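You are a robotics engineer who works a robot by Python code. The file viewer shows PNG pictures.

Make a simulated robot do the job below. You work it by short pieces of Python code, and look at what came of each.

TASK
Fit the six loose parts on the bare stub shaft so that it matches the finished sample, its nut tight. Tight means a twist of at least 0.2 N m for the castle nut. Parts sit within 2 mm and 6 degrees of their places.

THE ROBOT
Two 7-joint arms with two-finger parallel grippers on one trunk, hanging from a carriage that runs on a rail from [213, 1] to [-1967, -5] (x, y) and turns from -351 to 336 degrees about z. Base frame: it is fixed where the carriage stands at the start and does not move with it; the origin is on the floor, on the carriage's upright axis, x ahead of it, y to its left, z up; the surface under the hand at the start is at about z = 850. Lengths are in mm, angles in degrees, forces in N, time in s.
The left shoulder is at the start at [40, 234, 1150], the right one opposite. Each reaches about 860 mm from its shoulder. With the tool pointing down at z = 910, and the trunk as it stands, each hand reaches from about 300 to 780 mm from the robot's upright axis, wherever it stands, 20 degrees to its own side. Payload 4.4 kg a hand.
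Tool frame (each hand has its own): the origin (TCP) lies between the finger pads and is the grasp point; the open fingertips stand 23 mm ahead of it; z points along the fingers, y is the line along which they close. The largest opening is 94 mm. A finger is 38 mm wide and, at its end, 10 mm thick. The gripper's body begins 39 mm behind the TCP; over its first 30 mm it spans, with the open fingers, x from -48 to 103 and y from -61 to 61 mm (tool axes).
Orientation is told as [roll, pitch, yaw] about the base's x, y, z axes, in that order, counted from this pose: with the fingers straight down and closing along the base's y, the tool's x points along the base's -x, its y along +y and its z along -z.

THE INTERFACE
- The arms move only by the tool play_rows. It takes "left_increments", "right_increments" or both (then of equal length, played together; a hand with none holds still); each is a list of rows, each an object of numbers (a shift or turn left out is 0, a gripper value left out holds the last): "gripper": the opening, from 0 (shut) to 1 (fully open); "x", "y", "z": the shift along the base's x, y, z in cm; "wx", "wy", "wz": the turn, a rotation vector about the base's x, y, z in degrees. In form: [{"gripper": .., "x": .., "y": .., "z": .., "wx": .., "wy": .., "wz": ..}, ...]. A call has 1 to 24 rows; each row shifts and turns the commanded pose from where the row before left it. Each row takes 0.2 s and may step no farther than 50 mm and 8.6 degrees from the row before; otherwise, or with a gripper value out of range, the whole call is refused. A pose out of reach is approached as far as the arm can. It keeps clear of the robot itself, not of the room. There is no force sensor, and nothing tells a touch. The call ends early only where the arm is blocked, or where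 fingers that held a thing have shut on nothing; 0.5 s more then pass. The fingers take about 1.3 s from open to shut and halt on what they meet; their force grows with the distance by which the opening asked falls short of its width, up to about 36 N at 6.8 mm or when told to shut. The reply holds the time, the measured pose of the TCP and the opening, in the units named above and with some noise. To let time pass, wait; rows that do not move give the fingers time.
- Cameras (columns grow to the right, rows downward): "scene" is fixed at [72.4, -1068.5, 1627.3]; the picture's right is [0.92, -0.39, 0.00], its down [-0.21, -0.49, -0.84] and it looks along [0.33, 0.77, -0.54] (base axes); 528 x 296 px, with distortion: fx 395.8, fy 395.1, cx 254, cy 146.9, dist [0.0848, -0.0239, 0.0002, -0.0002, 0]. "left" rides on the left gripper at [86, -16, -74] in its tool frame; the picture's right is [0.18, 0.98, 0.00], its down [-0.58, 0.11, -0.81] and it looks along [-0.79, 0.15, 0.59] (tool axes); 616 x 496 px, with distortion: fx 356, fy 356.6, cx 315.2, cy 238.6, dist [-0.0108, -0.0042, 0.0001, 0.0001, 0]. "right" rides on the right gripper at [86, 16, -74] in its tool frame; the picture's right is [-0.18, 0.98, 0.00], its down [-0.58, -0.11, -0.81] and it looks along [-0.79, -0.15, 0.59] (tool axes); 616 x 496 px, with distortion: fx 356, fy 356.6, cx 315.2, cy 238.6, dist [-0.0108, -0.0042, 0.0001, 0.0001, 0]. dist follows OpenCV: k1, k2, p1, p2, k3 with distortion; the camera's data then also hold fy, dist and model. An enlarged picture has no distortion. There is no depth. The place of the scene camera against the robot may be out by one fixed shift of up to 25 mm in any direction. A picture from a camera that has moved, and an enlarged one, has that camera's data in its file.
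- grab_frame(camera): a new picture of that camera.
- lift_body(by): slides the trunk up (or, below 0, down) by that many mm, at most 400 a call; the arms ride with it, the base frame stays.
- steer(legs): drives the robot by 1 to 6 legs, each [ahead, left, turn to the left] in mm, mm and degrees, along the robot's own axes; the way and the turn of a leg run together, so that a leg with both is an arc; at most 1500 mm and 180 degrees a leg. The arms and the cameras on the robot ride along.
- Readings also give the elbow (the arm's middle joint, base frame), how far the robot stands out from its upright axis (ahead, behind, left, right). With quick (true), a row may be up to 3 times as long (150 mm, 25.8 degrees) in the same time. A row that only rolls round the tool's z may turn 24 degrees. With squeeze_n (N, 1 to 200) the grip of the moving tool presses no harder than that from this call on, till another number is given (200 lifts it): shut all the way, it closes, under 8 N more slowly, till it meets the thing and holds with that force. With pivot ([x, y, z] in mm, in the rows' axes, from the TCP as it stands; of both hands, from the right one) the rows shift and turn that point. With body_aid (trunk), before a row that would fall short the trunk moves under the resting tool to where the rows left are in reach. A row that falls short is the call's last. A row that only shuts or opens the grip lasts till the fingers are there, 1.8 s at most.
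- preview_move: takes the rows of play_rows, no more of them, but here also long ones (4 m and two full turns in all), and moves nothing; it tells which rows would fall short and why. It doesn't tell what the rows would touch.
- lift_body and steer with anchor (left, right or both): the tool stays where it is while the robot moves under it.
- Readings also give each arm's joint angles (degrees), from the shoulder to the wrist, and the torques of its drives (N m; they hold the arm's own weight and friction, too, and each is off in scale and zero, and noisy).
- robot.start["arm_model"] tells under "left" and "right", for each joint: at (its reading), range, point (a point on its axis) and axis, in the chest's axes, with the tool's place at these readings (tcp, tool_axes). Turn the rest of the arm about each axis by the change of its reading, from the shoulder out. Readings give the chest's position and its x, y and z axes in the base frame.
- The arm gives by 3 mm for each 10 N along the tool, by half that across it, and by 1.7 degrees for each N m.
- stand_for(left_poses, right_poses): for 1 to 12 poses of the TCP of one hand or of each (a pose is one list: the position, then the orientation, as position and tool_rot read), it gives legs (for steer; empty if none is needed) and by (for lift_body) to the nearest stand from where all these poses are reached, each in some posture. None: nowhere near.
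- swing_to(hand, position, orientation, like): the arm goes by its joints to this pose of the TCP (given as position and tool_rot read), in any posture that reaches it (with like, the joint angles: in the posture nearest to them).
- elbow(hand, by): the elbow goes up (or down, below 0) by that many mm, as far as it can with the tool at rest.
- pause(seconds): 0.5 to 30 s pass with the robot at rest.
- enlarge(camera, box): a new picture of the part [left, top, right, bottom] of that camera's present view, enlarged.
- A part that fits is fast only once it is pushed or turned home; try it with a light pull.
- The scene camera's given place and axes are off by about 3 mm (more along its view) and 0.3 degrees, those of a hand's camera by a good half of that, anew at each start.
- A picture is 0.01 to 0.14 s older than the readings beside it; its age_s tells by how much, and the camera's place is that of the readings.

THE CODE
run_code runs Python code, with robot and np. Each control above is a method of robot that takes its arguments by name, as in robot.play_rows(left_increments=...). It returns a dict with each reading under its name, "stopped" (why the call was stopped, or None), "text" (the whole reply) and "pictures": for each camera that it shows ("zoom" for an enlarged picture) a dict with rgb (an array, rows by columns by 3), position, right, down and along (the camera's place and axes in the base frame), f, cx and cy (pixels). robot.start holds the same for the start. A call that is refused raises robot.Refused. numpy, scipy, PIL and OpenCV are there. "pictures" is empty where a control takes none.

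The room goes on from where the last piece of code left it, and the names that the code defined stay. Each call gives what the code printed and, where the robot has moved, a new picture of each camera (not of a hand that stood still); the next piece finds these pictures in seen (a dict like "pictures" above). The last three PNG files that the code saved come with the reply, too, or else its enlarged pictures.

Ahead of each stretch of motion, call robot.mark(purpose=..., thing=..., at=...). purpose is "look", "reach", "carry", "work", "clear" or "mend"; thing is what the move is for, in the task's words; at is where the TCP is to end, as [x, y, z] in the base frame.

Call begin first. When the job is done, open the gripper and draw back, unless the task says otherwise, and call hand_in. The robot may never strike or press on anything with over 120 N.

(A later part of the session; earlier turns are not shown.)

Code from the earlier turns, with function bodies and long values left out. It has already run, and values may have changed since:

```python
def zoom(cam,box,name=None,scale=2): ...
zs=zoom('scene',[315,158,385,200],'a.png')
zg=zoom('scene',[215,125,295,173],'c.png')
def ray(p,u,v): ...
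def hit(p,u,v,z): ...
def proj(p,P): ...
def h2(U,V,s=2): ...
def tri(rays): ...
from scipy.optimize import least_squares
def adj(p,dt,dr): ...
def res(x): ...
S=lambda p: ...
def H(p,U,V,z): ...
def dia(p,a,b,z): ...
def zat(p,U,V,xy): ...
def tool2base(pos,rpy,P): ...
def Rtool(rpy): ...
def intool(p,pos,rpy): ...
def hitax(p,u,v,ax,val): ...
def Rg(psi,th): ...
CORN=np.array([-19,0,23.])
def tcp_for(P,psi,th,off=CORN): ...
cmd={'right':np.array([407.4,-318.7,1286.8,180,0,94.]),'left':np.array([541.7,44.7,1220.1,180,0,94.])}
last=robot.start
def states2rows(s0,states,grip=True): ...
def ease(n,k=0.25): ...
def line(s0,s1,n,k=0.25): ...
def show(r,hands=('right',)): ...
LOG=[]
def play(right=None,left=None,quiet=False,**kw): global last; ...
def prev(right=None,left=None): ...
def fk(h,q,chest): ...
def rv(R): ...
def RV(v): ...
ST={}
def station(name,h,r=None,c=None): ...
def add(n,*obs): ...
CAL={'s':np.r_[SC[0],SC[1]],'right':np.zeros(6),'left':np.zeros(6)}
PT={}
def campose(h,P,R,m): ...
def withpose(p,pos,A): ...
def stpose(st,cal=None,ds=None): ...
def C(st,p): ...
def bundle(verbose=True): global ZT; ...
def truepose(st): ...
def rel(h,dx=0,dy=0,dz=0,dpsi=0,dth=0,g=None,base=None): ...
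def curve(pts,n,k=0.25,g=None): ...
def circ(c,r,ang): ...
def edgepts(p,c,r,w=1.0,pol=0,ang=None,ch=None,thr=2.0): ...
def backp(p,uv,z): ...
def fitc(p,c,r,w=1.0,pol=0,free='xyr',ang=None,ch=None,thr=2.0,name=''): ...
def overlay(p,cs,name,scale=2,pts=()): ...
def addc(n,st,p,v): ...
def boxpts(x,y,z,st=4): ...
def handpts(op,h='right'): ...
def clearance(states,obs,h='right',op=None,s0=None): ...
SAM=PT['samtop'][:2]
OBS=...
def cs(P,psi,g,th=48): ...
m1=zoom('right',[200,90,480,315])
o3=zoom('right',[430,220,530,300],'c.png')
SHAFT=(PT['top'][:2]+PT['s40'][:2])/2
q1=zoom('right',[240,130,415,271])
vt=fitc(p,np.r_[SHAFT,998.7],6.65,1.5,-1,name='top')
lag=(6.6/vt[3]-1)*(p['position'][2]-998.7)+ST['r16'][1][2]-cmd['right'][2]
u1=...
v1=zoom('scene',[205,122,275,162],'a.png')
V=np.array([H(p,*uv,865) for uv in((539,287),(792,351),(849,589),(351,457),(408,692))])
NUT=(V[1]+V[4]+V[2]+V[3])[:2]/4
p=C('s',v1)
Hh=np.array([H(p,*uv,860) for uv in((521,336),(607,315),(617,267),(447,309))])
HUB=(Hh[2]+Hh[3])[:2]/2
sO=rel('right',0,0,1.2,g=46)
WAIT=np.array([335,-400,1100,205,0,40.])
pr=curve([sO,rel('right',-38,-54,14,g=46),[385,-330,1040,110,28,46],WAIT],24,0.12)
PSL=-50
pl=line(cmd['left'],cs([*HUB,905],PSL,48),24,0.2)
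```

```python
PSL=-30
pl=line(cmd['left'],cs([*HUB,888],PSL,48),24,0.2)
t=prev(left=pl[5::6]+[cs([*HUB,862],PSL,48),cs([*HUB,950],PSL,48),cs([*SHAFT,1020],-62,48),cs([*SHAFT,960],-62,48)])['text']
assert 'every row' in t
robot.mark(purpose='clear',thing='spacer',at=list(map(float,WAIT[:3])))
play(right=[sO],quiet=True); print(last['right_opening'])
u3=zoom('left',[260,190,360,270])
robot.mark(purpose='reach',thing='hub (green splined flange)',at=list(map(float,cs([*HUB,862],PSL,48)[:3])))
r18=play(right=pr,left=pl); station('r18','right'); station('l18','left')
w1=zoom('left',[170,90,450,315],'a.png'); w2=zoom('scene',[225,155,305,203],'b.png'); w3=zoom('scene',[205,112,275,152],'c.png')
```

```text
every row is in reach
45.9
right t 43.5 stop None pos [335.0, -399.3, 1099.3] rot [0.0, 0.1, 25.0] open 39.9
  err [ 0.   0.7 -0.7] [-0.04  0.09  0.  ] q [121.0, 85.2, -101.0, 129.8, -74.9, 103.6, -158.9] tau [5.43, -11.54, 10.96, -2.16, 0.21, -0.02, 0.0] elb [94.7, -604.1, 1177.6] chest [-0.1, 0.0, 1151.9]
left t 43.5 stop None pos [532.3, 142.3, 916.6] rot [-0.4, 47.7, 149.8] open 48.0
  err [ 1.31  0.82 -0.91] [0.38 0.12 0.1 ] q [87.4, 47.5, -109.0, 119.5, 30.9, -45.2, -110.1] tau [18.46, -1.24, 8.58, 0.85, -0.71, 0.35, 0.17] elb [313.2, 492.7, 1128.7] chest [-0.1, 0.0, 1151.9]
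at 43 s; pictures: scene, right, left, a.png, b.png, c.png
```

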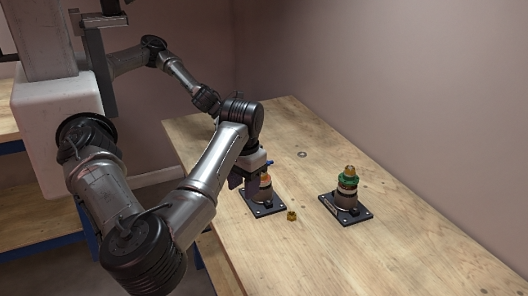

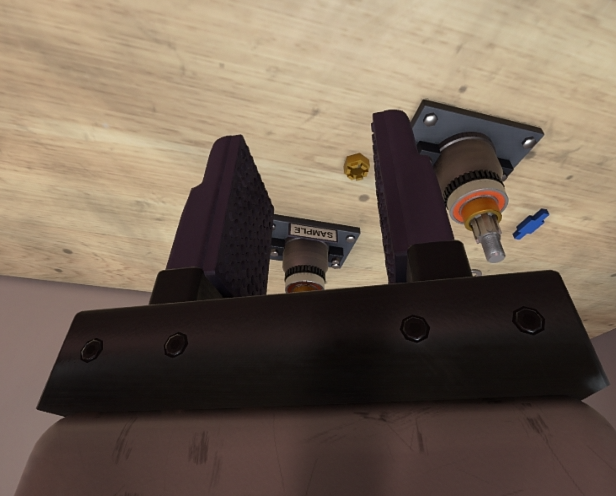

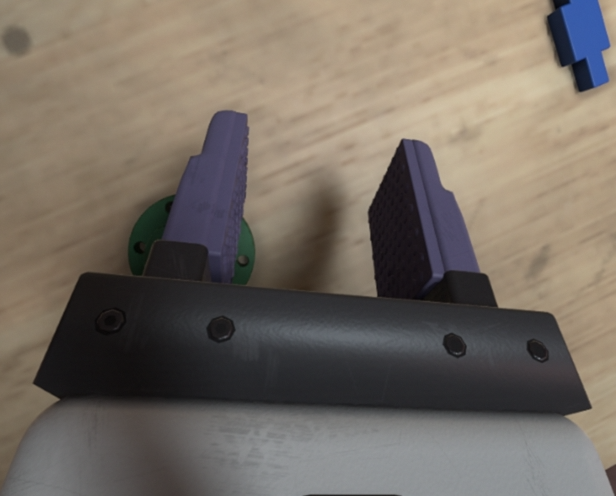

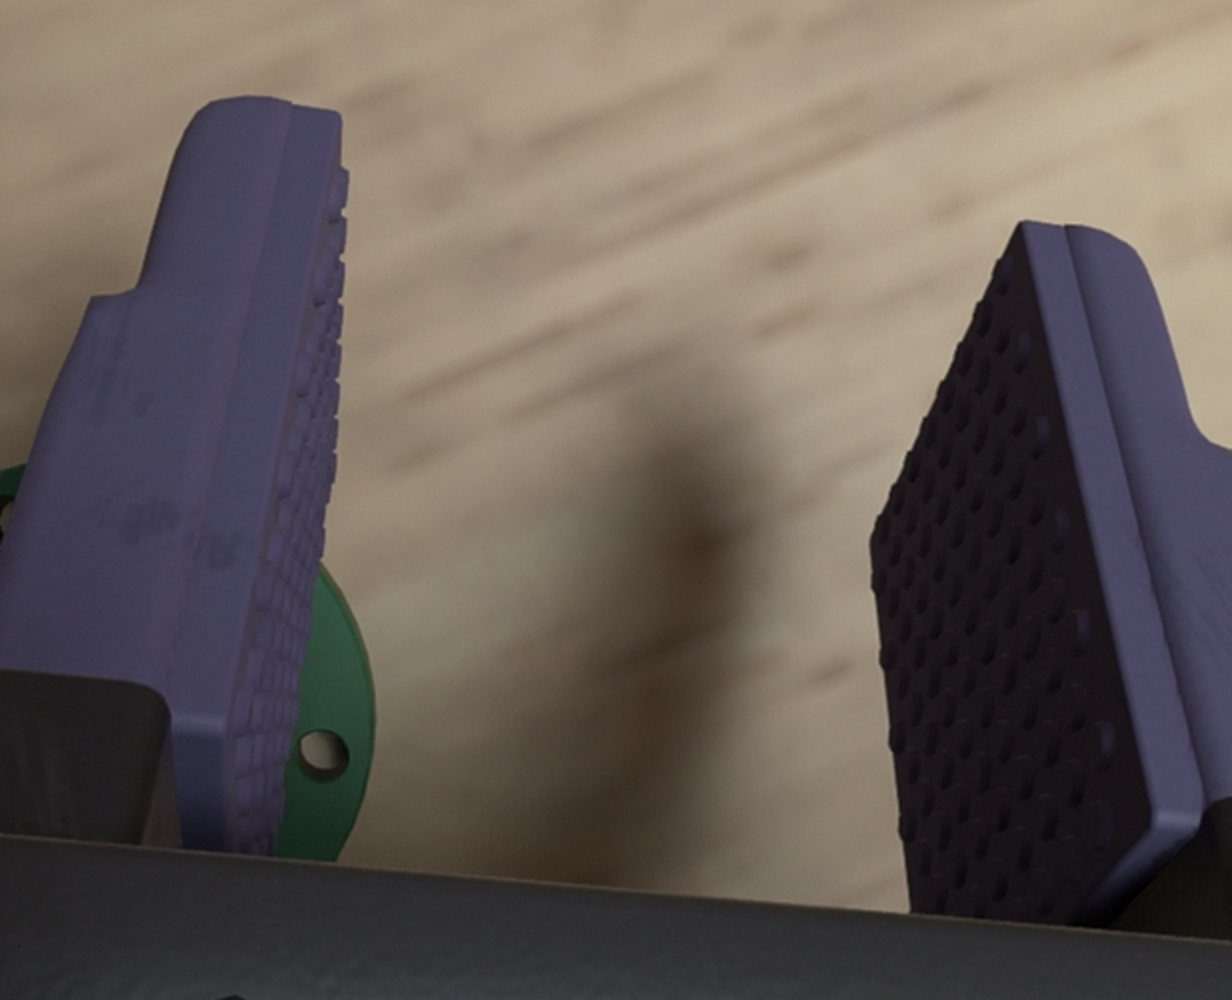

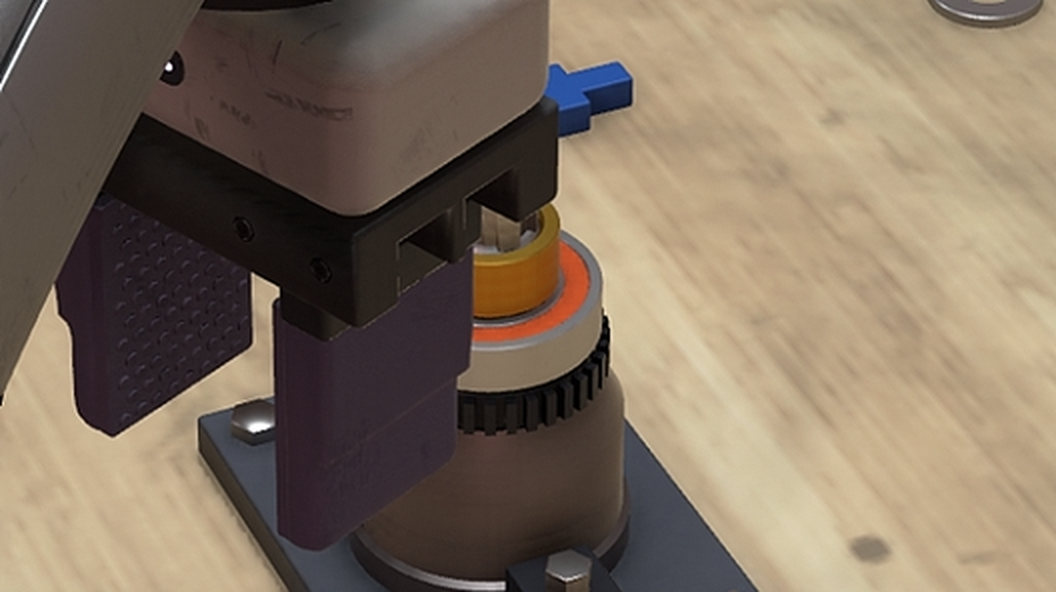

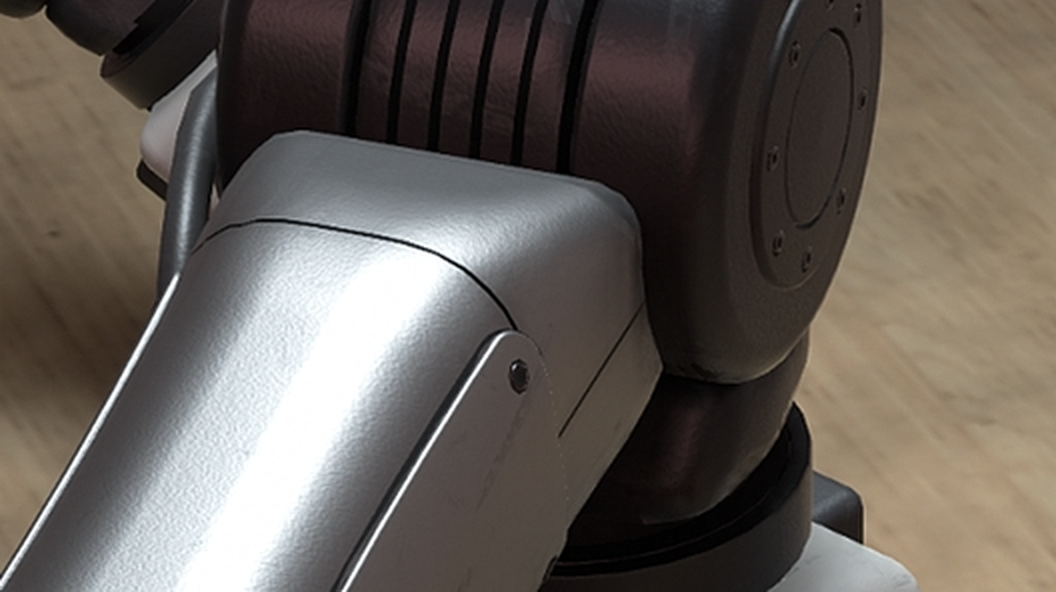

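```python
w4=zoom('left',[110,170,275,303],'a.png')
pf=C('l18',seen['left'])
print('holes',[hit(pf,*uv,860) for uv in((140,246),(243,261),(170,206))])
print('knot',hit(pf,17,40,852),'scene knots',H(C('s',v1),805,76,852),H(C('s',v1),259,200,852))
print('blue',hit(pf,597,88,862),H(C('s',zg),748,441,862))
print({a:b for a,b in v1.items() if a!='rgb'})
print(proj(C('s',seen['scene']),np.r_[HUB,865]))
ims=[l[1]['pictures']['scene']['rgb'][100:170,190:310] for l in LOG if 'scene' in l[1]['pictures']]
print(len(ims),len(LOG))
w5=zoom('left',[0,0,616,496],'b.png')
```

```text
holes [array([545.19, 216.99, 860.  ]), array([519.93, 177.55, 860.  ]), array([556.49, 197.09, 860.  ])]
knot [647.98 227.82 852.  ] scene knots [649.21 225.64 852.  ] [489.84 222.74 852.  ]
blue [529.33 -22.84 862.  ] [589.24 -30.37 862.  ]
{'position': array([   72.4, -1068.5,  1627.3]), 'right': array([ 0.92, -0.39,  0.  ]), 'down': array([-0.21, -0.49, -0.84]), 'along': array([ 0.33,  0.77, -0.54]), 'f': 2926.4, 'cx': 367.2, 'cy': 184.1, 'age_s': 0.115}
[[240.31 140.3 ]]
0 22
at 43 s; pictures: a.png, b.png
```

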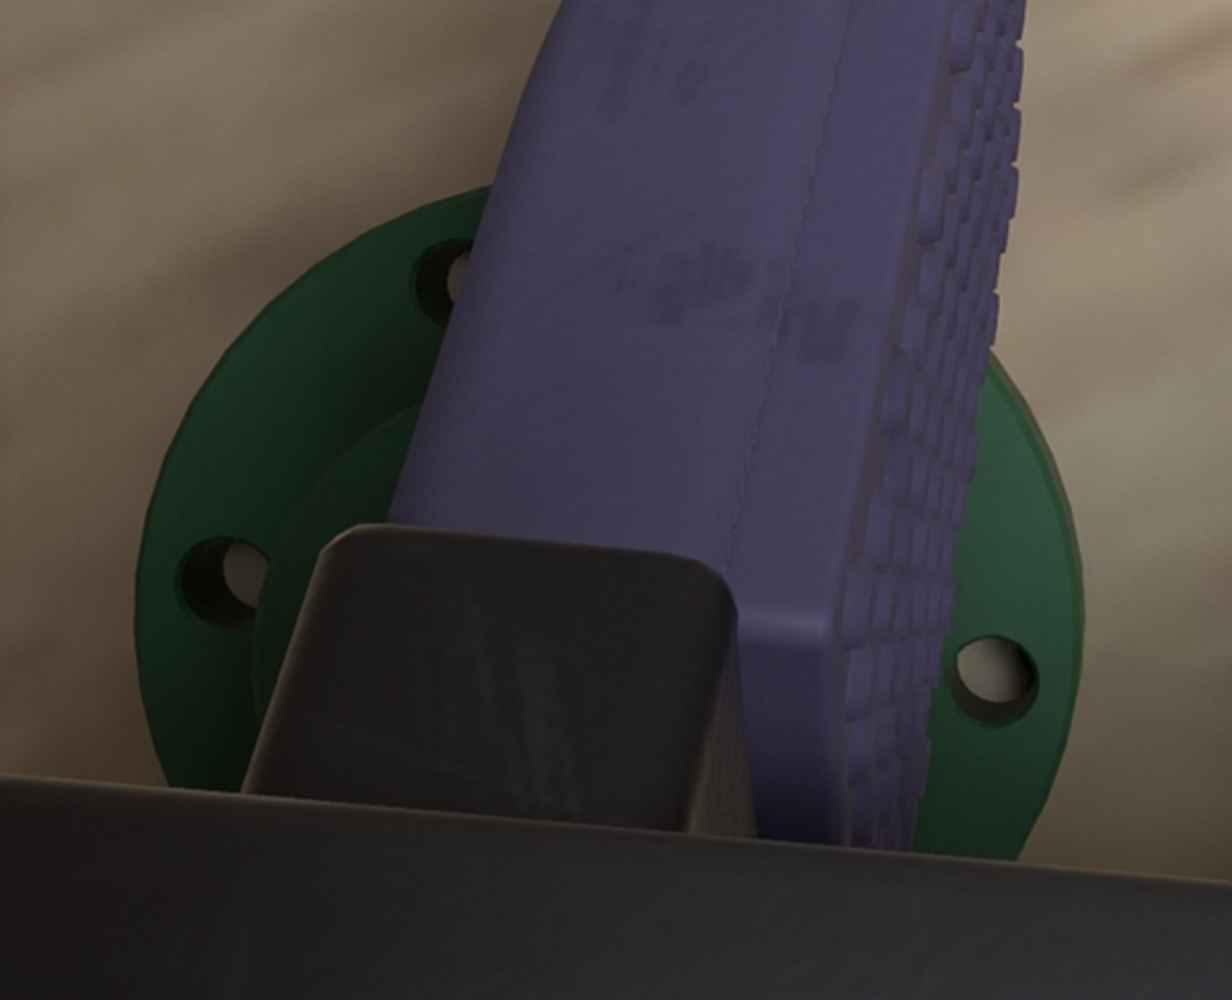

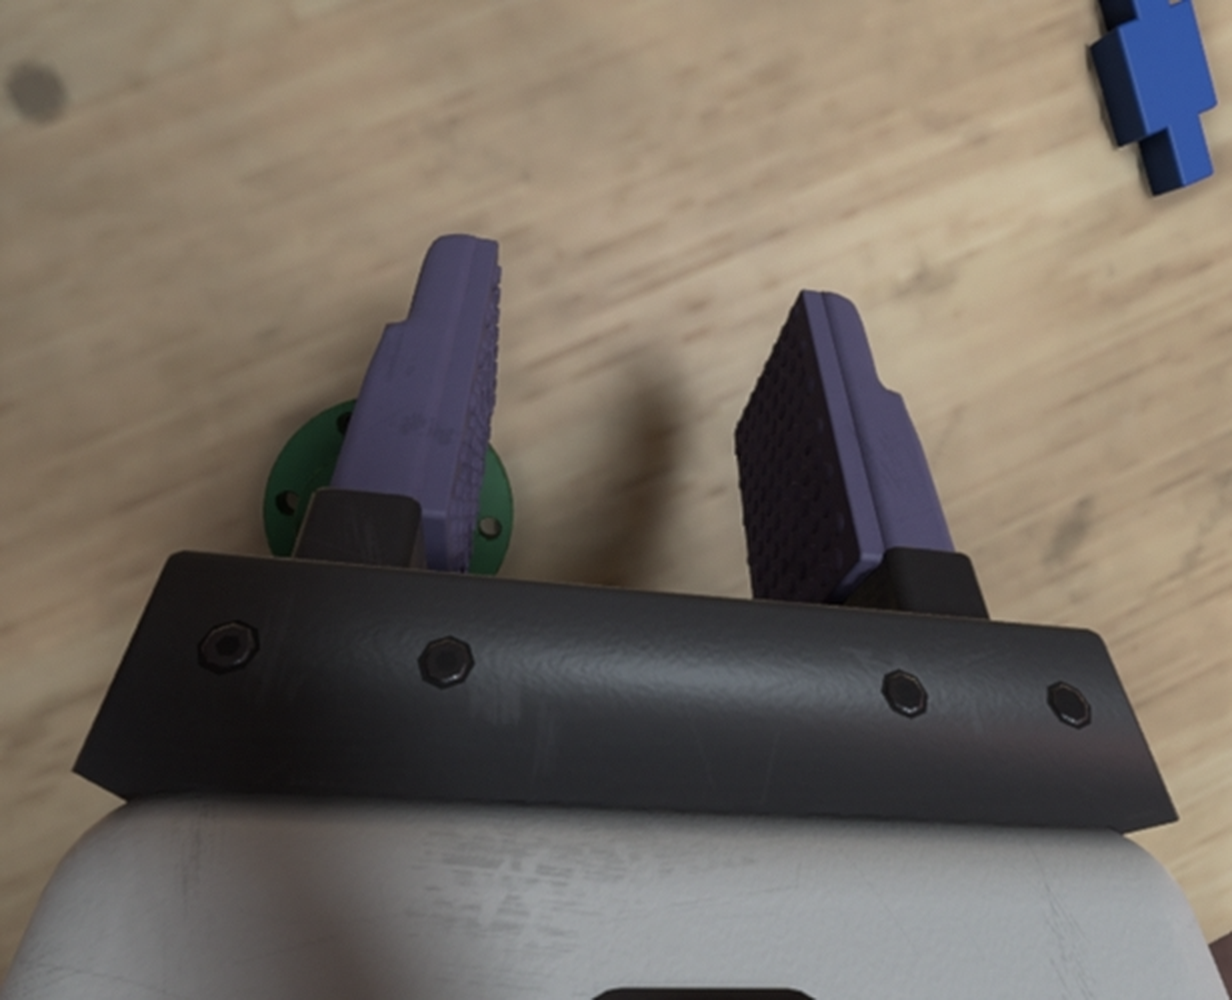

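```python
add('K7',('l18',w5,37,92),('s',v1,805,76))
p=C('l18',w4); A=H(p,222,581,860);B=H(p,994,680,860); HUB=((A+B)/2)[:2]; print(HUB,np.linalg.norm(A-B),np.degrees(np.arctan2(*(A-B)[1::-1])))
robot.mark(purpose='reach',thing='hub (green splined flange)',at=list(map(float,cs([*HUB,862],PSL,48)[:3])))
s0=cmd['left'].copy()
r19=play(left=curve([s0,cs([*HUB,890],PSL,48),cs([*HUB,880],PSL,48)],5,0.35)); station('l19','left')
x1=zoom('left',[170,90,450,315],'a.png')
```

```text
[532.42 197.48] 46.96229809705785 58.322054458483954
left t 44.9 stop None pos [529.7, 199.4, 908.9] rot [-0.3, 47.7, 149.9] open 48.0
  err [ 1.07 -0.27 -0.61] [0.32 0.16 0.12] q [88.1, 55.4, -111.5, 119.6, 32.0, -38.5, -115.3] tau [18.11, -1.69, 8.21, 0.55, -0.68, 0.29, 0.23] elb [277.5, 524.7, 1131.1] chest [-0.1, -0.2, 1151.9]
at 45 s; pictures: scene, left, a.png
```

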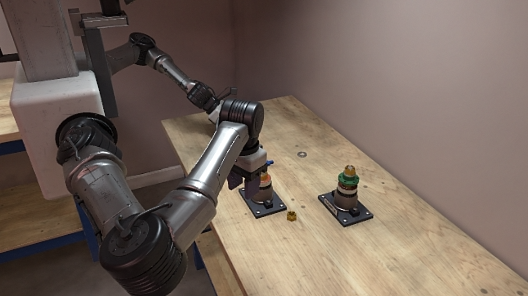

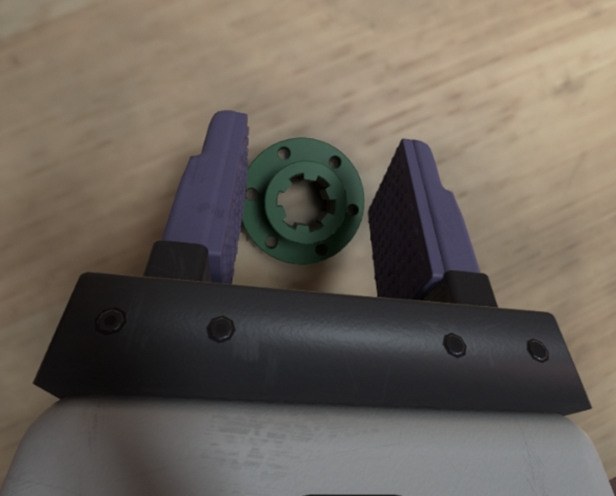

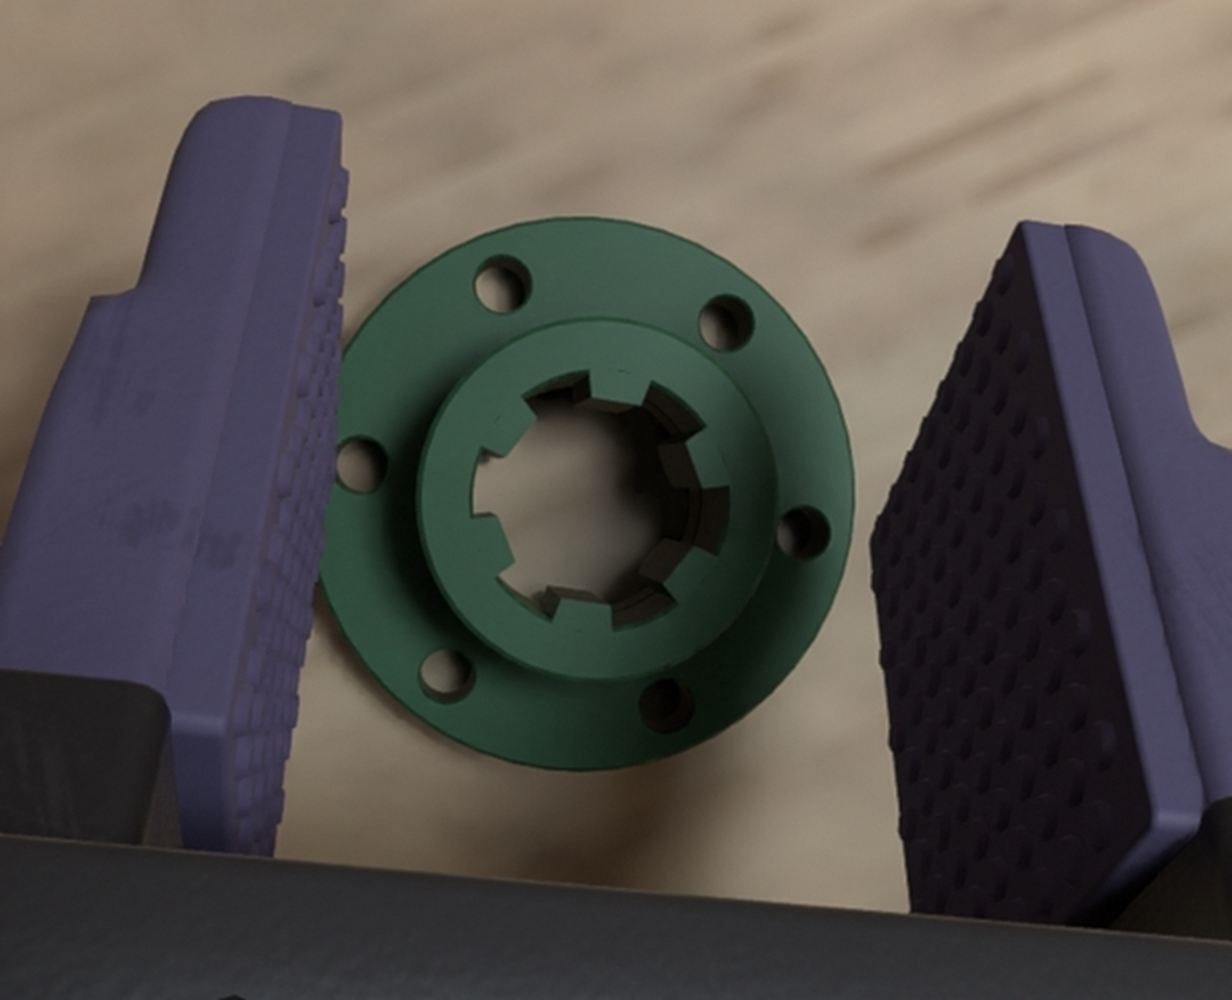

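```python
import io,contextlib
def quietfit(*a,**k):
    with contextlib.redirect_stdout(io.StringIO()): return fitc(*a,**k)
def hubfit(p,uvs,z):
    Vs=np.array([quietfit(p,H(p,*uv,z),2.8,0.8,1,ch=(-.5,1,-.5),thr=0.3) for uv in uvs])
    X=Vs[:,0]+1j*Vs[:,1]; 
    cc=least_squares(lambda x:abs(X-x[0]-1j*x[1])-x[2],[X.real.mean(),X.imag.mean(),23.5]).x; c=cc[0]+1j*cc[1]
    a0=np.angle(((X-c)**6).sum())/6; k=np.round((np.angle(X-c)-a0)/(np.pi/3))
    sol=np.linalg.lstsq(np.c_[np.ones(len(X)),np.exp(1j*k*np.pi/3)],X,rcond=None)[0]
    print('hub',np.round(sol[0],2),'R %.2f'%abs(sol[1]),'ang %.2f'%np.degrees(np.angle(sol[1])),'res',abs(sol[0]+sol[1]*np.exp(1j*k*np.pi/3)-X))
    return np.array([sol[0].real,sol[0].imag]),np.degrees(np.angle(sol[1])),Vs
p=C('l19',x1)
hc,ha,Vs=hubfit(p,[(502,284),(726,322),(804,533),(666,706),(447,676),(361,464)],860)
vb=fitc(p,np.r_[hc,874],16.8,1,0,name='boss',thr=0.5)
P,R=truepose('l19'); print('corner',P+R@CORN)
pt=withpose(x1,*campose('left',np.zeros(3),np.eye(3),CAL['left']))
print([hitax(pt,*h2(*uv),2,21.3) for uv in((341,112),(1022,221),(870,540))])
pt=withpose(m1,*campose('right',np.zeros(3),np.eye(3),CAL['right']))
print([hitax(pt,*h2(*uv),2,21.3) for uv in((818,98),(132,211),(284,533))])
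overlay(p,list(Vs)+[vb],'a.png')
```

```text
hub (532.09+198.23j) R 23.31 ang -1.60 res [0.04 0.02 0.01 0.08 0.04 0.05]
boss fit [531.9  198.1  874.    17.03] n 118 inl 80 mad 0.066
corner [532.76 197.1  879.65]
[array([ 17.58, -25.81,  21.3 ]), array([17.55, 24.26, 21.3 ]), array([-19.5 ,  24.14,  21.3 ])]
[array([19.42, 24.57, 21.3 ]), array([ 19.16, -25.17,  21.3 ]), array([-17.55, -24.94,  21.3 ])]
at 45 s; pictures: a.png
```

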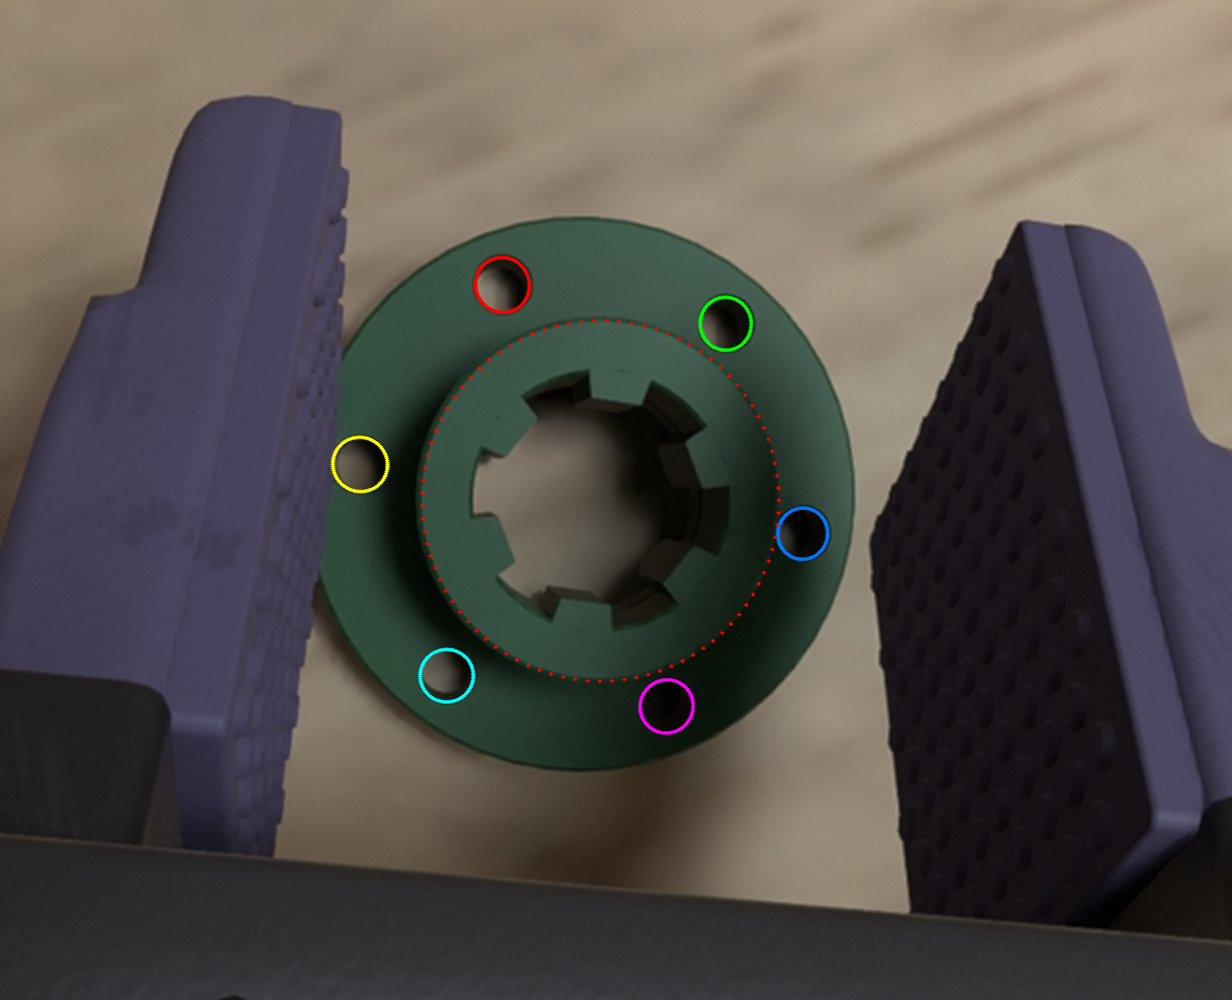

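```python
sA=rel('left',-0.4,-0.1,-18.7)
r20=play(left=line(cmd['left'],sA,3,0.3)+[rel('left',g=0,base=sA)]); station('l20','left')
def holeuv(p,c,a,z,ks=range(6)): return [tuple((proj(p,np.r_[c+23.4*np.array([np.cos(np.radians(a+60*k)),np.sin(np.radians(a+60*k))]),z])[0]+.5)*2-.5) for k in ks]
y1=zoom('left',[170,90,450,315]); p=C('l20',y1)
hc2,ha2,Vs=hubfit(p,holeuv(p,hc,ha,860,(0,2,3,5)),860)
overlay(p,list(Vs),'c.png')
assert 30<r20['left_opening']<36
def turn_about(s,c,dpsi):
    s=s.copy(); a=np.radians(dpsi); M=np.array([[np.cos(a),-np.sin(a)],[np.sin(a),np.cos(a)]]); s[:2]=c+M@(s[:2]-c); s[3]+=dpsi; return s
s0=cmd['left'].copy(); d=SHAFT-hc2; dp=-30-ha2
sT=rel('left',d[0],d[1],154,base=turn_about(s0,hc2,dp))
path=curve([s0,rel('left',0,-5,120),rel('left',5,45,20,base=sT),sT],16)
robot.mark(purpose='carry',thing='hub onto the splines of the stub shaft',at=list(map(float,sT[:3]-[0,0,50])))
cl=clearance(path,OBS,'left',op=34); print(cl); print(np.array(path)[-6:,:3]-sT[:3]); t=prev(left=path)['text']
if 'every row' in t and min(cl)[0]>4:
    r21=play(left=path); station('l21','left')
    y2=zoom('left',[170,90,450,315]); y3=zoom('right',[420,160,560,273],'b.png')
    p=C('l21',y2)
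    vt=fitc(p,np.r_[SHAFT,998.7],6.65,2,-1,name='top')
    hc3,ha3,Vs=hubfit(p,holeuv(p,SHAFT,-30,1014,(0,2,3,5)),1014)
    overlay(p,list(Vs)+[vt],'a.png')
```

```text
left t 46.8 stop None pos [529.6, 198.8, 888.8] rot [-0.4, 47.7, 149.8] open 34.5
  err [ 1.37 -0.77 -2.01] [0.38 0.12 0.1 ] q [85.2, 54.8, -111.1, 118.2, 28.6, -37.8, -113.9] tau [17.92, -0.43, 7.75, 1.05, -0.35, 0.36, 0.01] elb [275.6, 525.9, 1121.6] chest [-0.1, -0.1, 1151.9]
hub (532.28+198.4j) R 23.33 ang -1.53 res [0.01 0.11 0.12 0.06]
[(291.2, 'plate'), (290.7, 'plate'), (286.8, 'plate'), (276.1, 'plate'), (260.4, 'plate'), (240.4, 'plate'), (219.0, 'plate'), (193.8, 'thr'), (160.1, 'thr'), (127.5, 'thr'), (96.8, 'thr'), (68.8, 'thr'), (43.2, 'thr'), (27.1, 'thr'), (20.5, 'thr'), (18.2, 'thr')]
[[ 18.61 128.06   4.75]
 [ 13.1   92.55   7.55]
 [  7.7   56.68   8.48]
 [  3.67  28.61   6.85]
 [  1.15   9.64   3.36]
 [  0.     0.     0.  ]]
every row is in reach
left t 50.4 stop None pos [469.1, -196.2, 1044.1] rot [0.3, 48.0, 121.9] open 34.5
  err [ 1.81  0.54 -0.71] [-0.11  0.17  0.15] q [102.5, 3.4, -102.4, 101.8, 58.7, -42.9, -119.8] tau [22.06, 0.77, 9.26, -2.12, -0.82, 0.5, 0.12] elb [409.3, 225.8, 1225.2] chest [-0.3, -0.2, 1151.4]
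top fit [ 470.9  -197.93  998.7     6.6 ] n 120 inl 120 mad 0.016
hub (470.85-198.71j) R 23.20 ang -29.68 res [0.27 0.53 0.46 0.03]
at 50 s; pictures: scene, left, c.png, b.png, a.png
```

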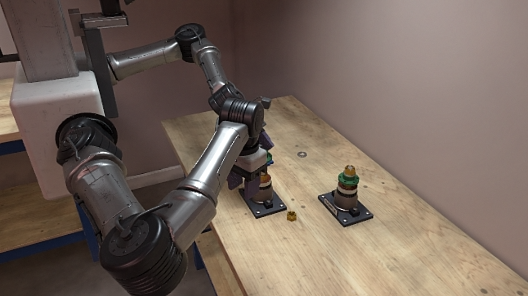

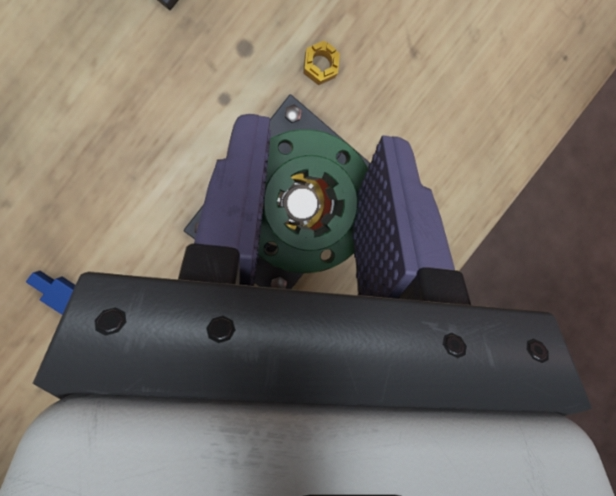

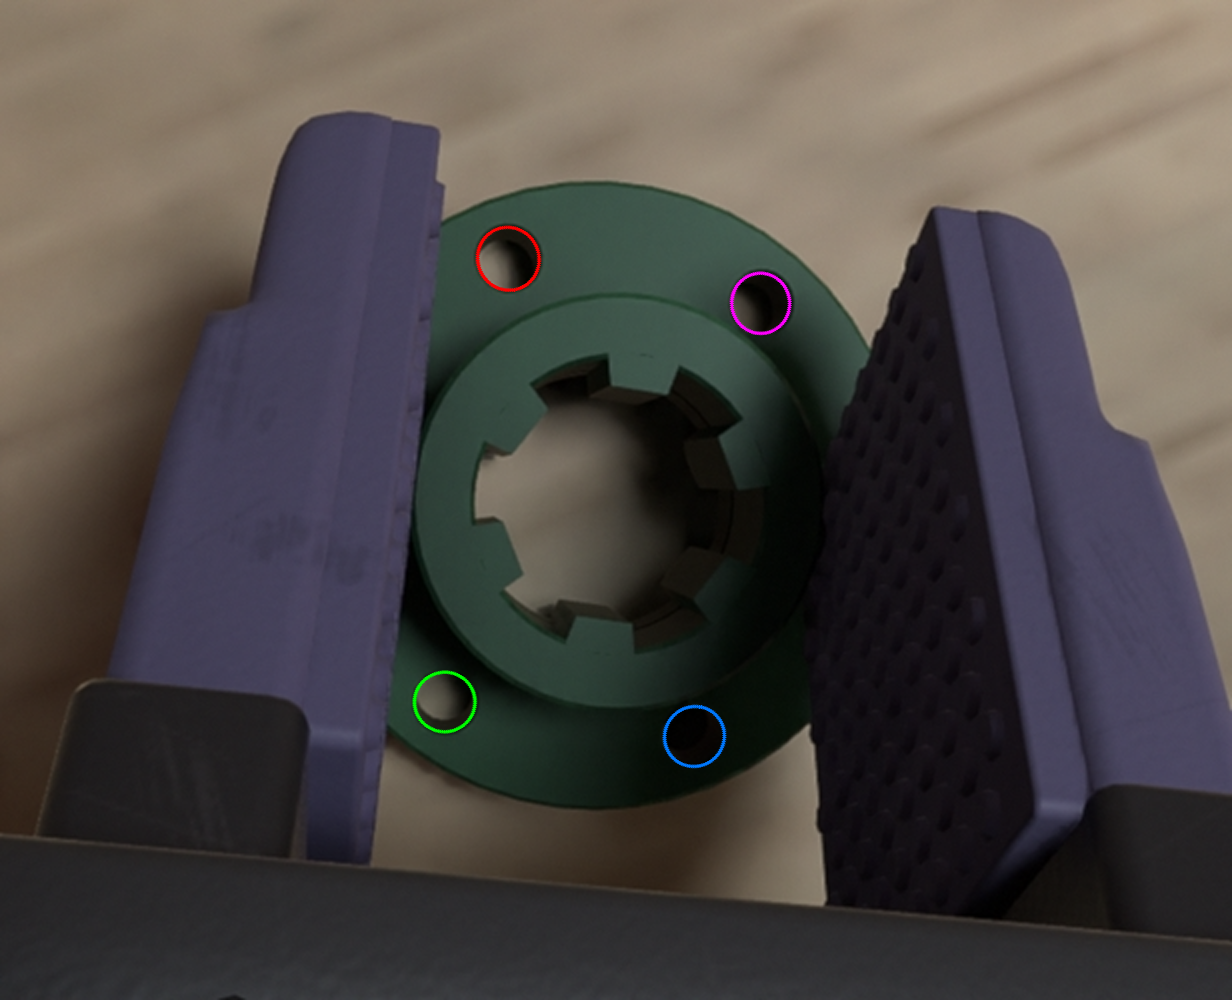

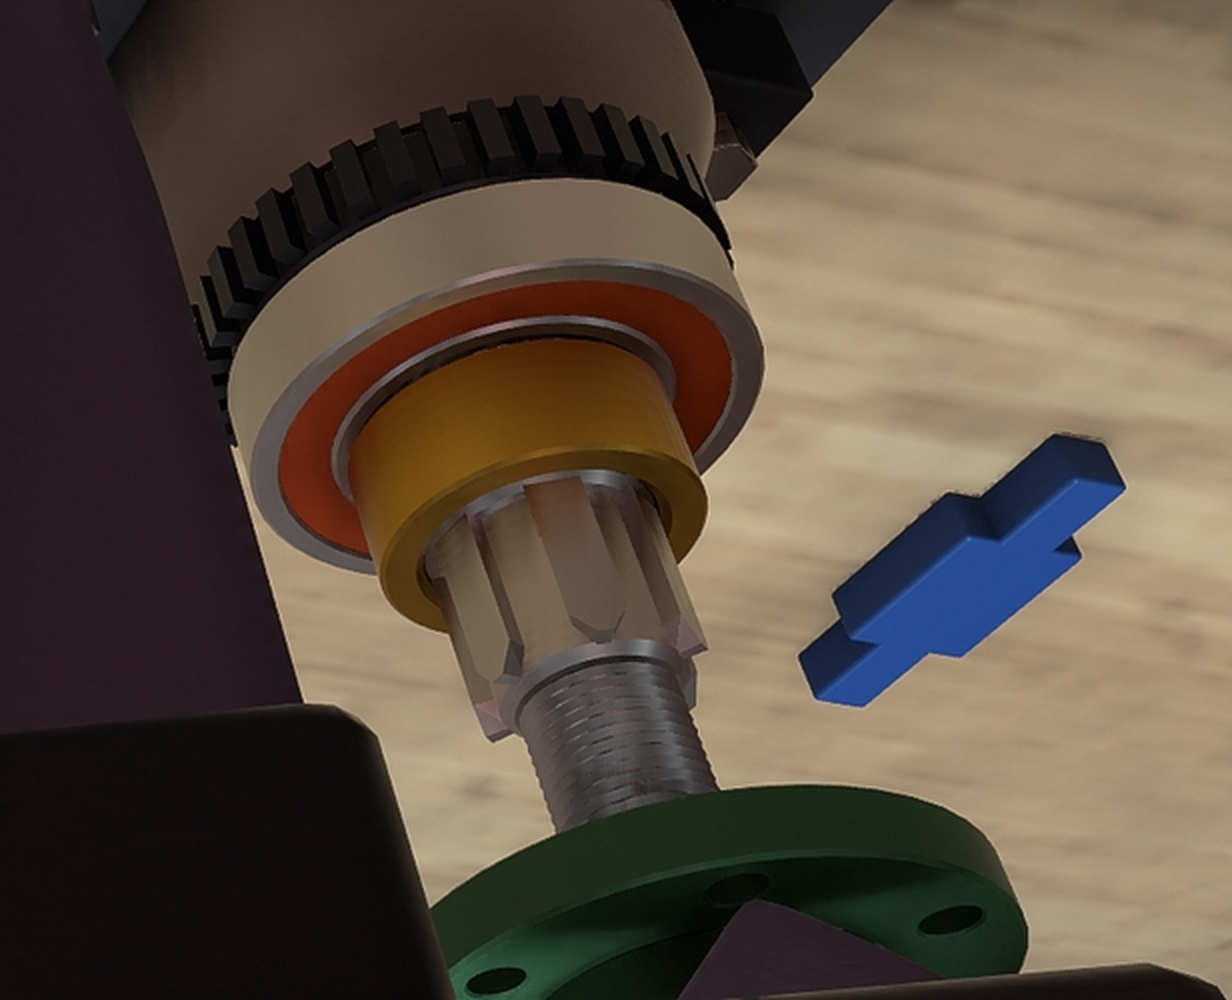

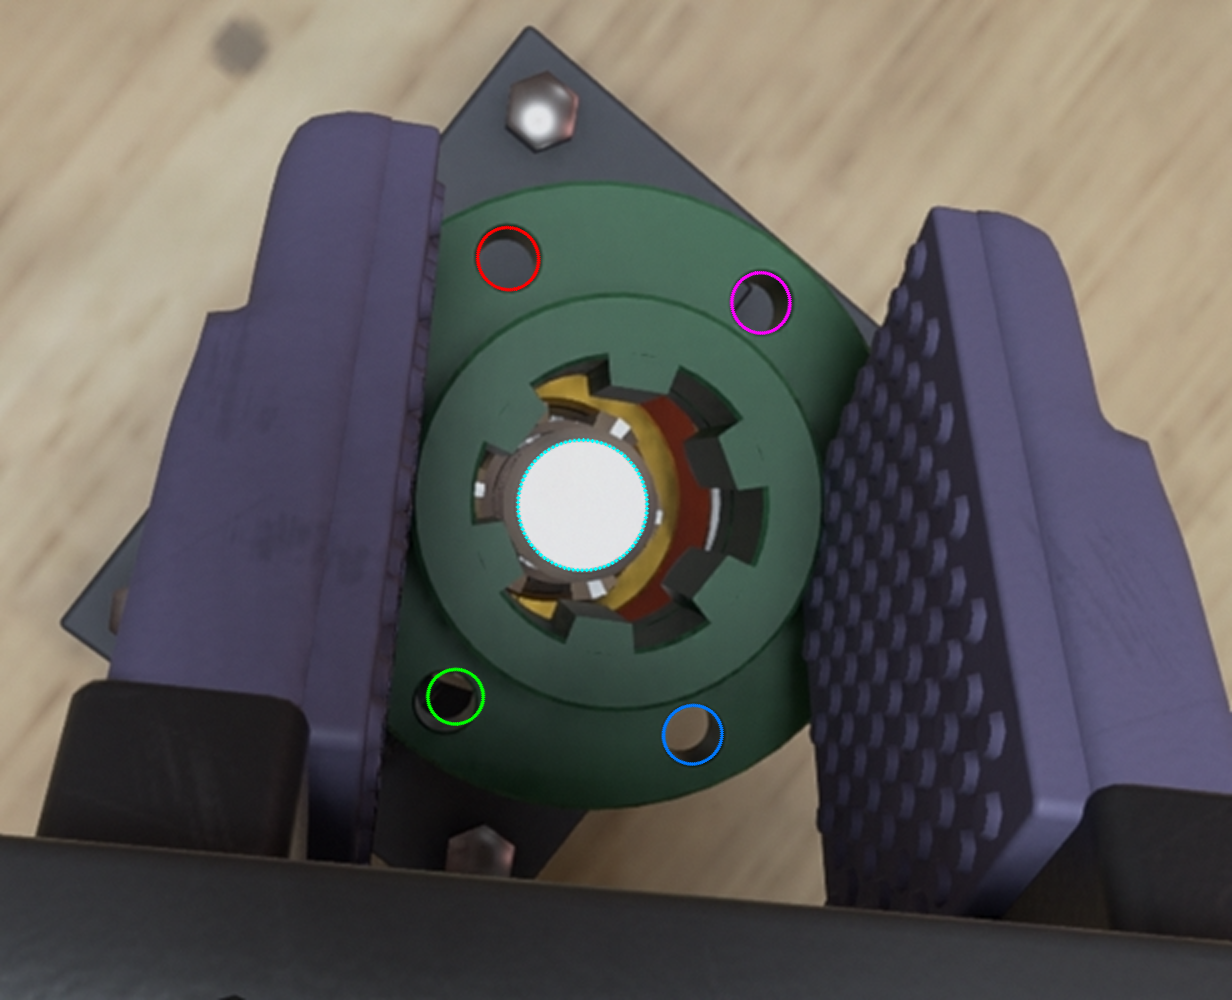

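```python
addc('top','l21',y2,vt); add('bB',('l21',y2,544,109)); add('K3',('l21',y2,241,46)); y4=zoom('left',[270,20,370,100])
P,R=truepose('l20'); hubT=R.T@(np.r_[hc2,860]-P); hubD=R.T@np.array([np.cos(np.radians(ha2)),np.sin(np.radians(ha2)),0])
def hubnow(st):
    P,R=truepose(st); d=R@hubD; return P+R@hubT,np.degrees(np.arctan2(d[1],d[0]))
c,a=hubnow('l21'); print(c,a)
for uv in((620,427),(597,589),(479,490)):
    v=H(p,*uv,975.7)[:2]-vt[:2]; print(np.hypot(*v),np.degrees(np.arctan2(v[1],v[0])))
d=vt[:2]-c[:2]; print(d)
s0=cmd['left'].copy()
r22=play(left=curve([s0,rel('left',*d,-7),rel('left',*d,-27)],4,0.35)); station('l22','left')
y5=zoom('left',[220,130,395,271]); y6=zoom('right',[420,160,560,273],'b.png')
p=C('l22',y5)
vt=fitc(p,np.r_[vt[:2],998.7],6.65,2,-1,name='top')
c,a=hubnow('l22'); print(c,a,vt[:2]-c[:2])
overlay(p,[vt,np.r_[c+[0,0,14],17],np.r_[c+[0,0,14],12.4]],'a.png')
```

```text
[ 470.99 -198.37 1014.93] -29.921473460522844
11.082935257507394 -89.13773804139699
10.88830567605194 150.7286955662894
9.707351422654881 30.14840796036358
[-0.1   0.43]
left t 51.6 stop None pos [468.8, -196.0, 1017.9] rot [0.2, 48.0, 121.8] open 34.5
  err [1.6  0.3  0.09] [-0.07  0.11  0.12] q [99.5, 3.0, -103.8, 101.7, 54.3, -42.6, -118.0] tau [21.69, -0.68, 9.97, -1.39, -0.77, 0.48, 0.04] elb [411.9, 226.3, 1203.2] chest [-0.2, -0.1, 1151.4]
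top fit [ 470.2  -197.04  998.7     6.58] n 120 inl 120 mad 0.014
[ 470.57 -198.3   987.86] -29.964537973871725 [-0.37  1.25]
at 52 s; pictures: scene, left, b.png, a.png
```

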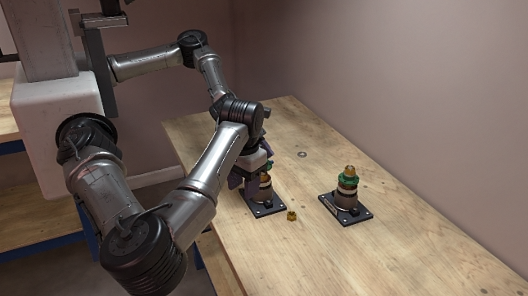

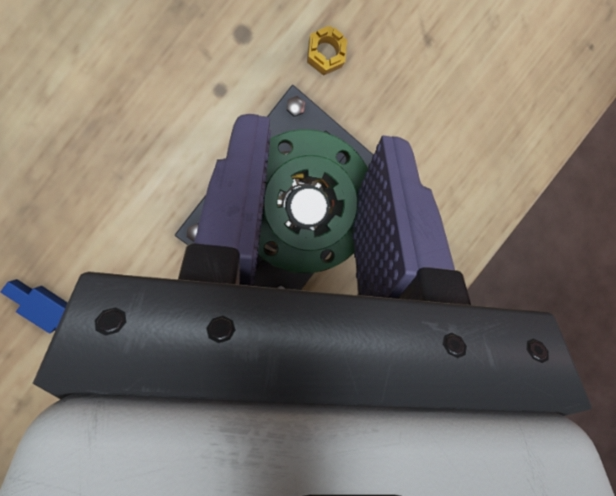

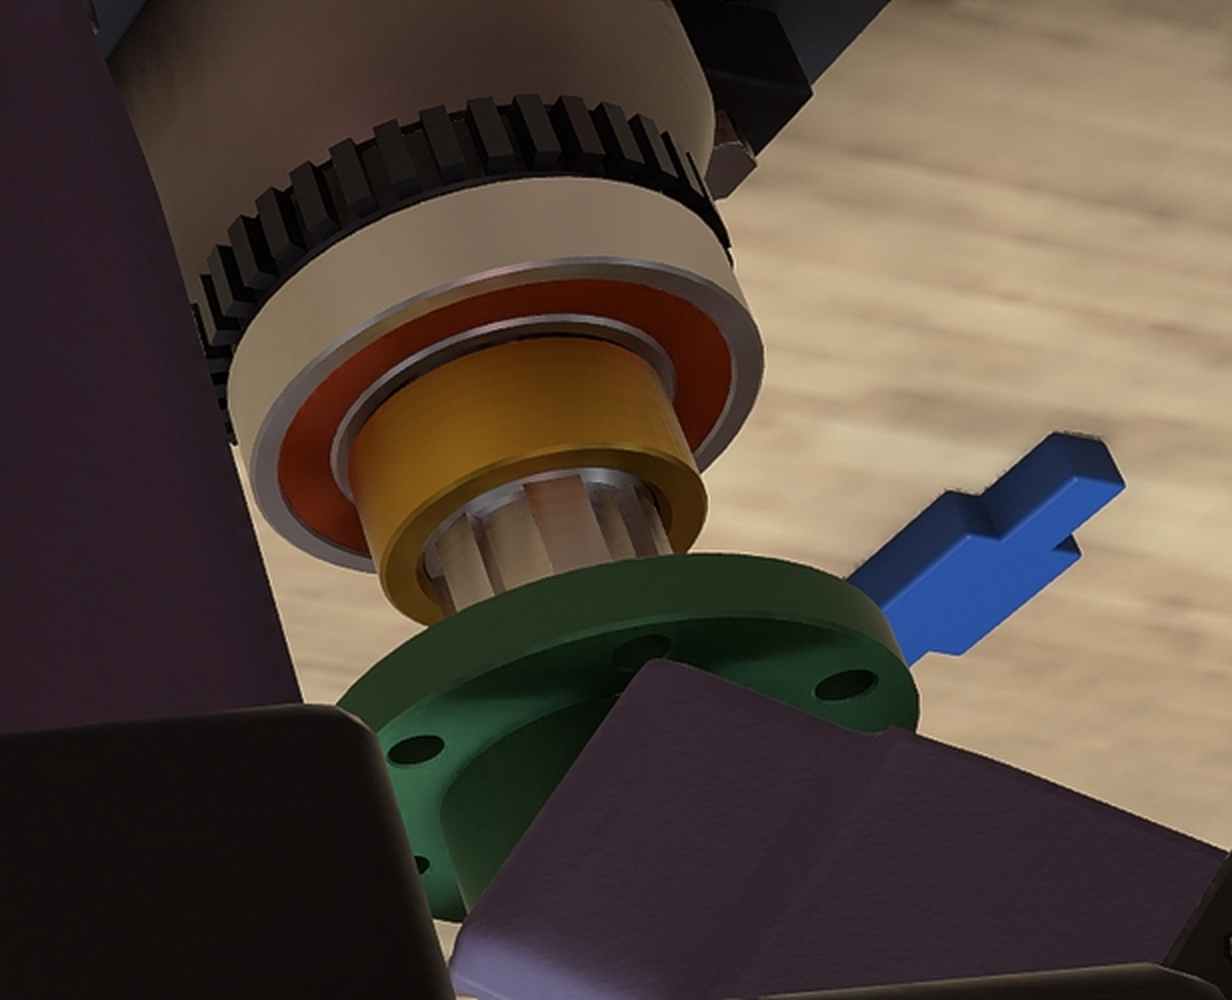

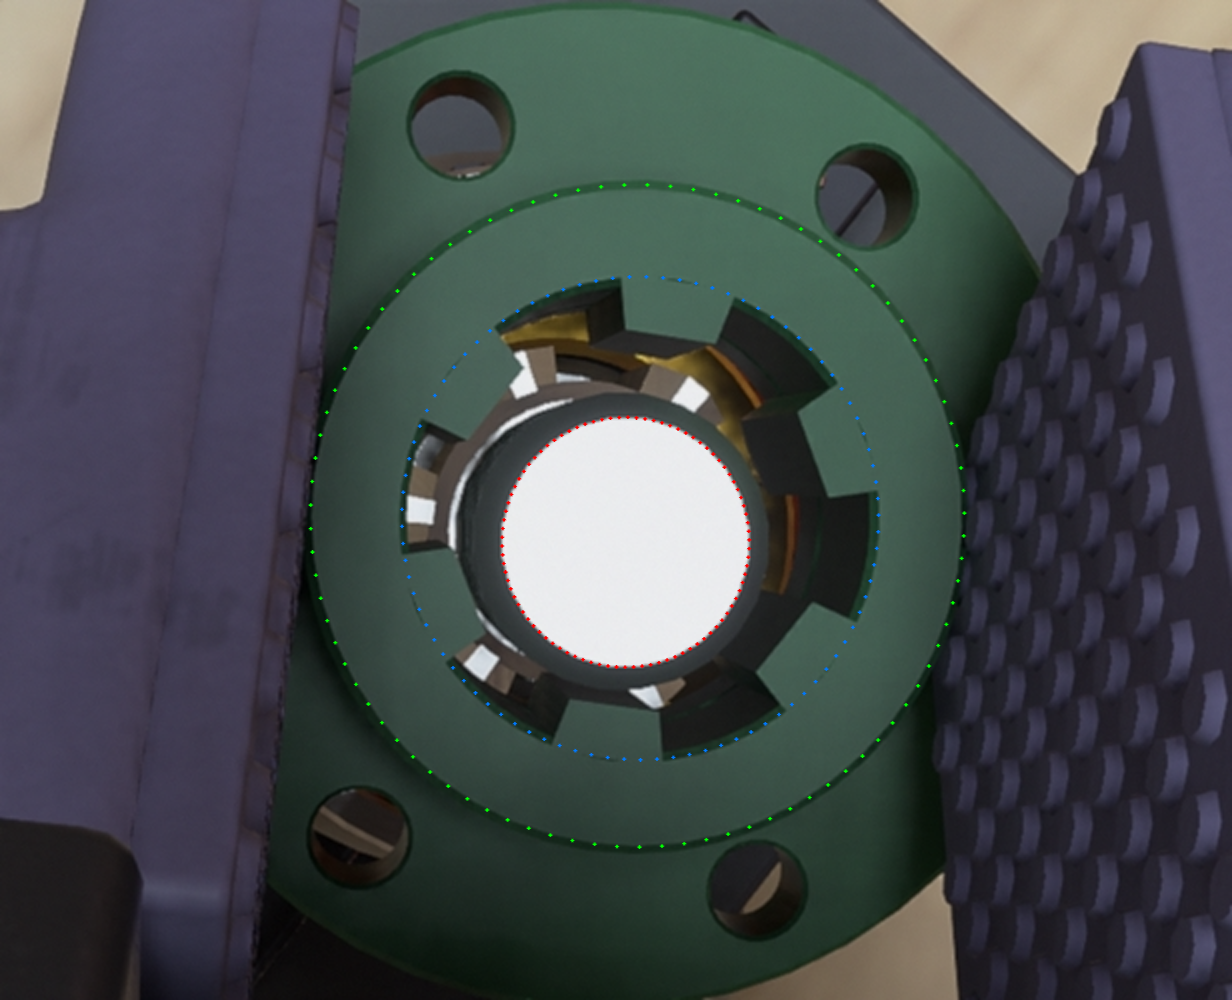

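```python
addc('top','l22',y5,vt)
def hubcheck(st):
    station(st,'left'); z=zoom('left',[220,130,395,271]); p=C(st,z)
    v=quietfit(p,np.r_[470.4,-197.6,998.7],6.65,2,-1); c,a=hubnow(st)
    dz=(6.59/v[3]-1)*(p['position'][2]-998.7)
    print(st,'off',v[:2]-c[:2],'bottom',c[2]-8+dz,'r',v[3]); return v[:2]-c[:2],p,v,c
play(left=[rel('left',-0.37,1.25,dz) for dz in(-1,-2)])
d,p,vt,c=hubcheck('l23')
play(left=[rel('left',*(d*0.8),dz) for dz in(-1,-3,-5.5,-8)])
d,p,vt,c=hubcheck('l24')
y6=zoom('right',[420,160,560,273],'b.png')
overlay(p,[vt,np.r_[c+[0,0,14],17],np.r_[c+[0,0,14],12.4]],'a.png')
```

```text
left t 52.3 stop None pos [467.1, -194.0, 1015.5] rot [0.2, 48.0, 121.9] open 34.5
  err [ 0.27  1.05 -0.31] [-0.07  0.11  0.22] q [99.4, 3.2, -103.9, 102.0, 53.9, -42.7, -117.8] tau [21.09, -0.32, 9.47, -1.7, -0.62, 0.61, 0.07] elb [410.8, 226.0, 1204.2] chest [-0.2, 0.0, 1151.4]
l23 off [0.84 0.  ] bottom 978.4545655278948 r 6.565701803265933
left t 53.4 stop None pos [468.5, -194.0, 1008.0] rot [0.2, 48.0, 121.8] open 34.5
  err [1.   1.05 0.19] [-0.07  0.11  0.12] q [98.5, 3.0, -104.3, 101.7, 52.7, -42.5, -117.4] tau [22.02, -0.28, 10.09, -1.31, -0.9, 0.53, 0.2] elb [414.7, 224.3, 1200.0] chest [-0.2, 0.0, 1151.4]
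l24 off [-0.06  0.31] bottom 970.7332679555278 r 6.55814151171325
at 53 s; pictures: scene, left, b.png, a.png
```

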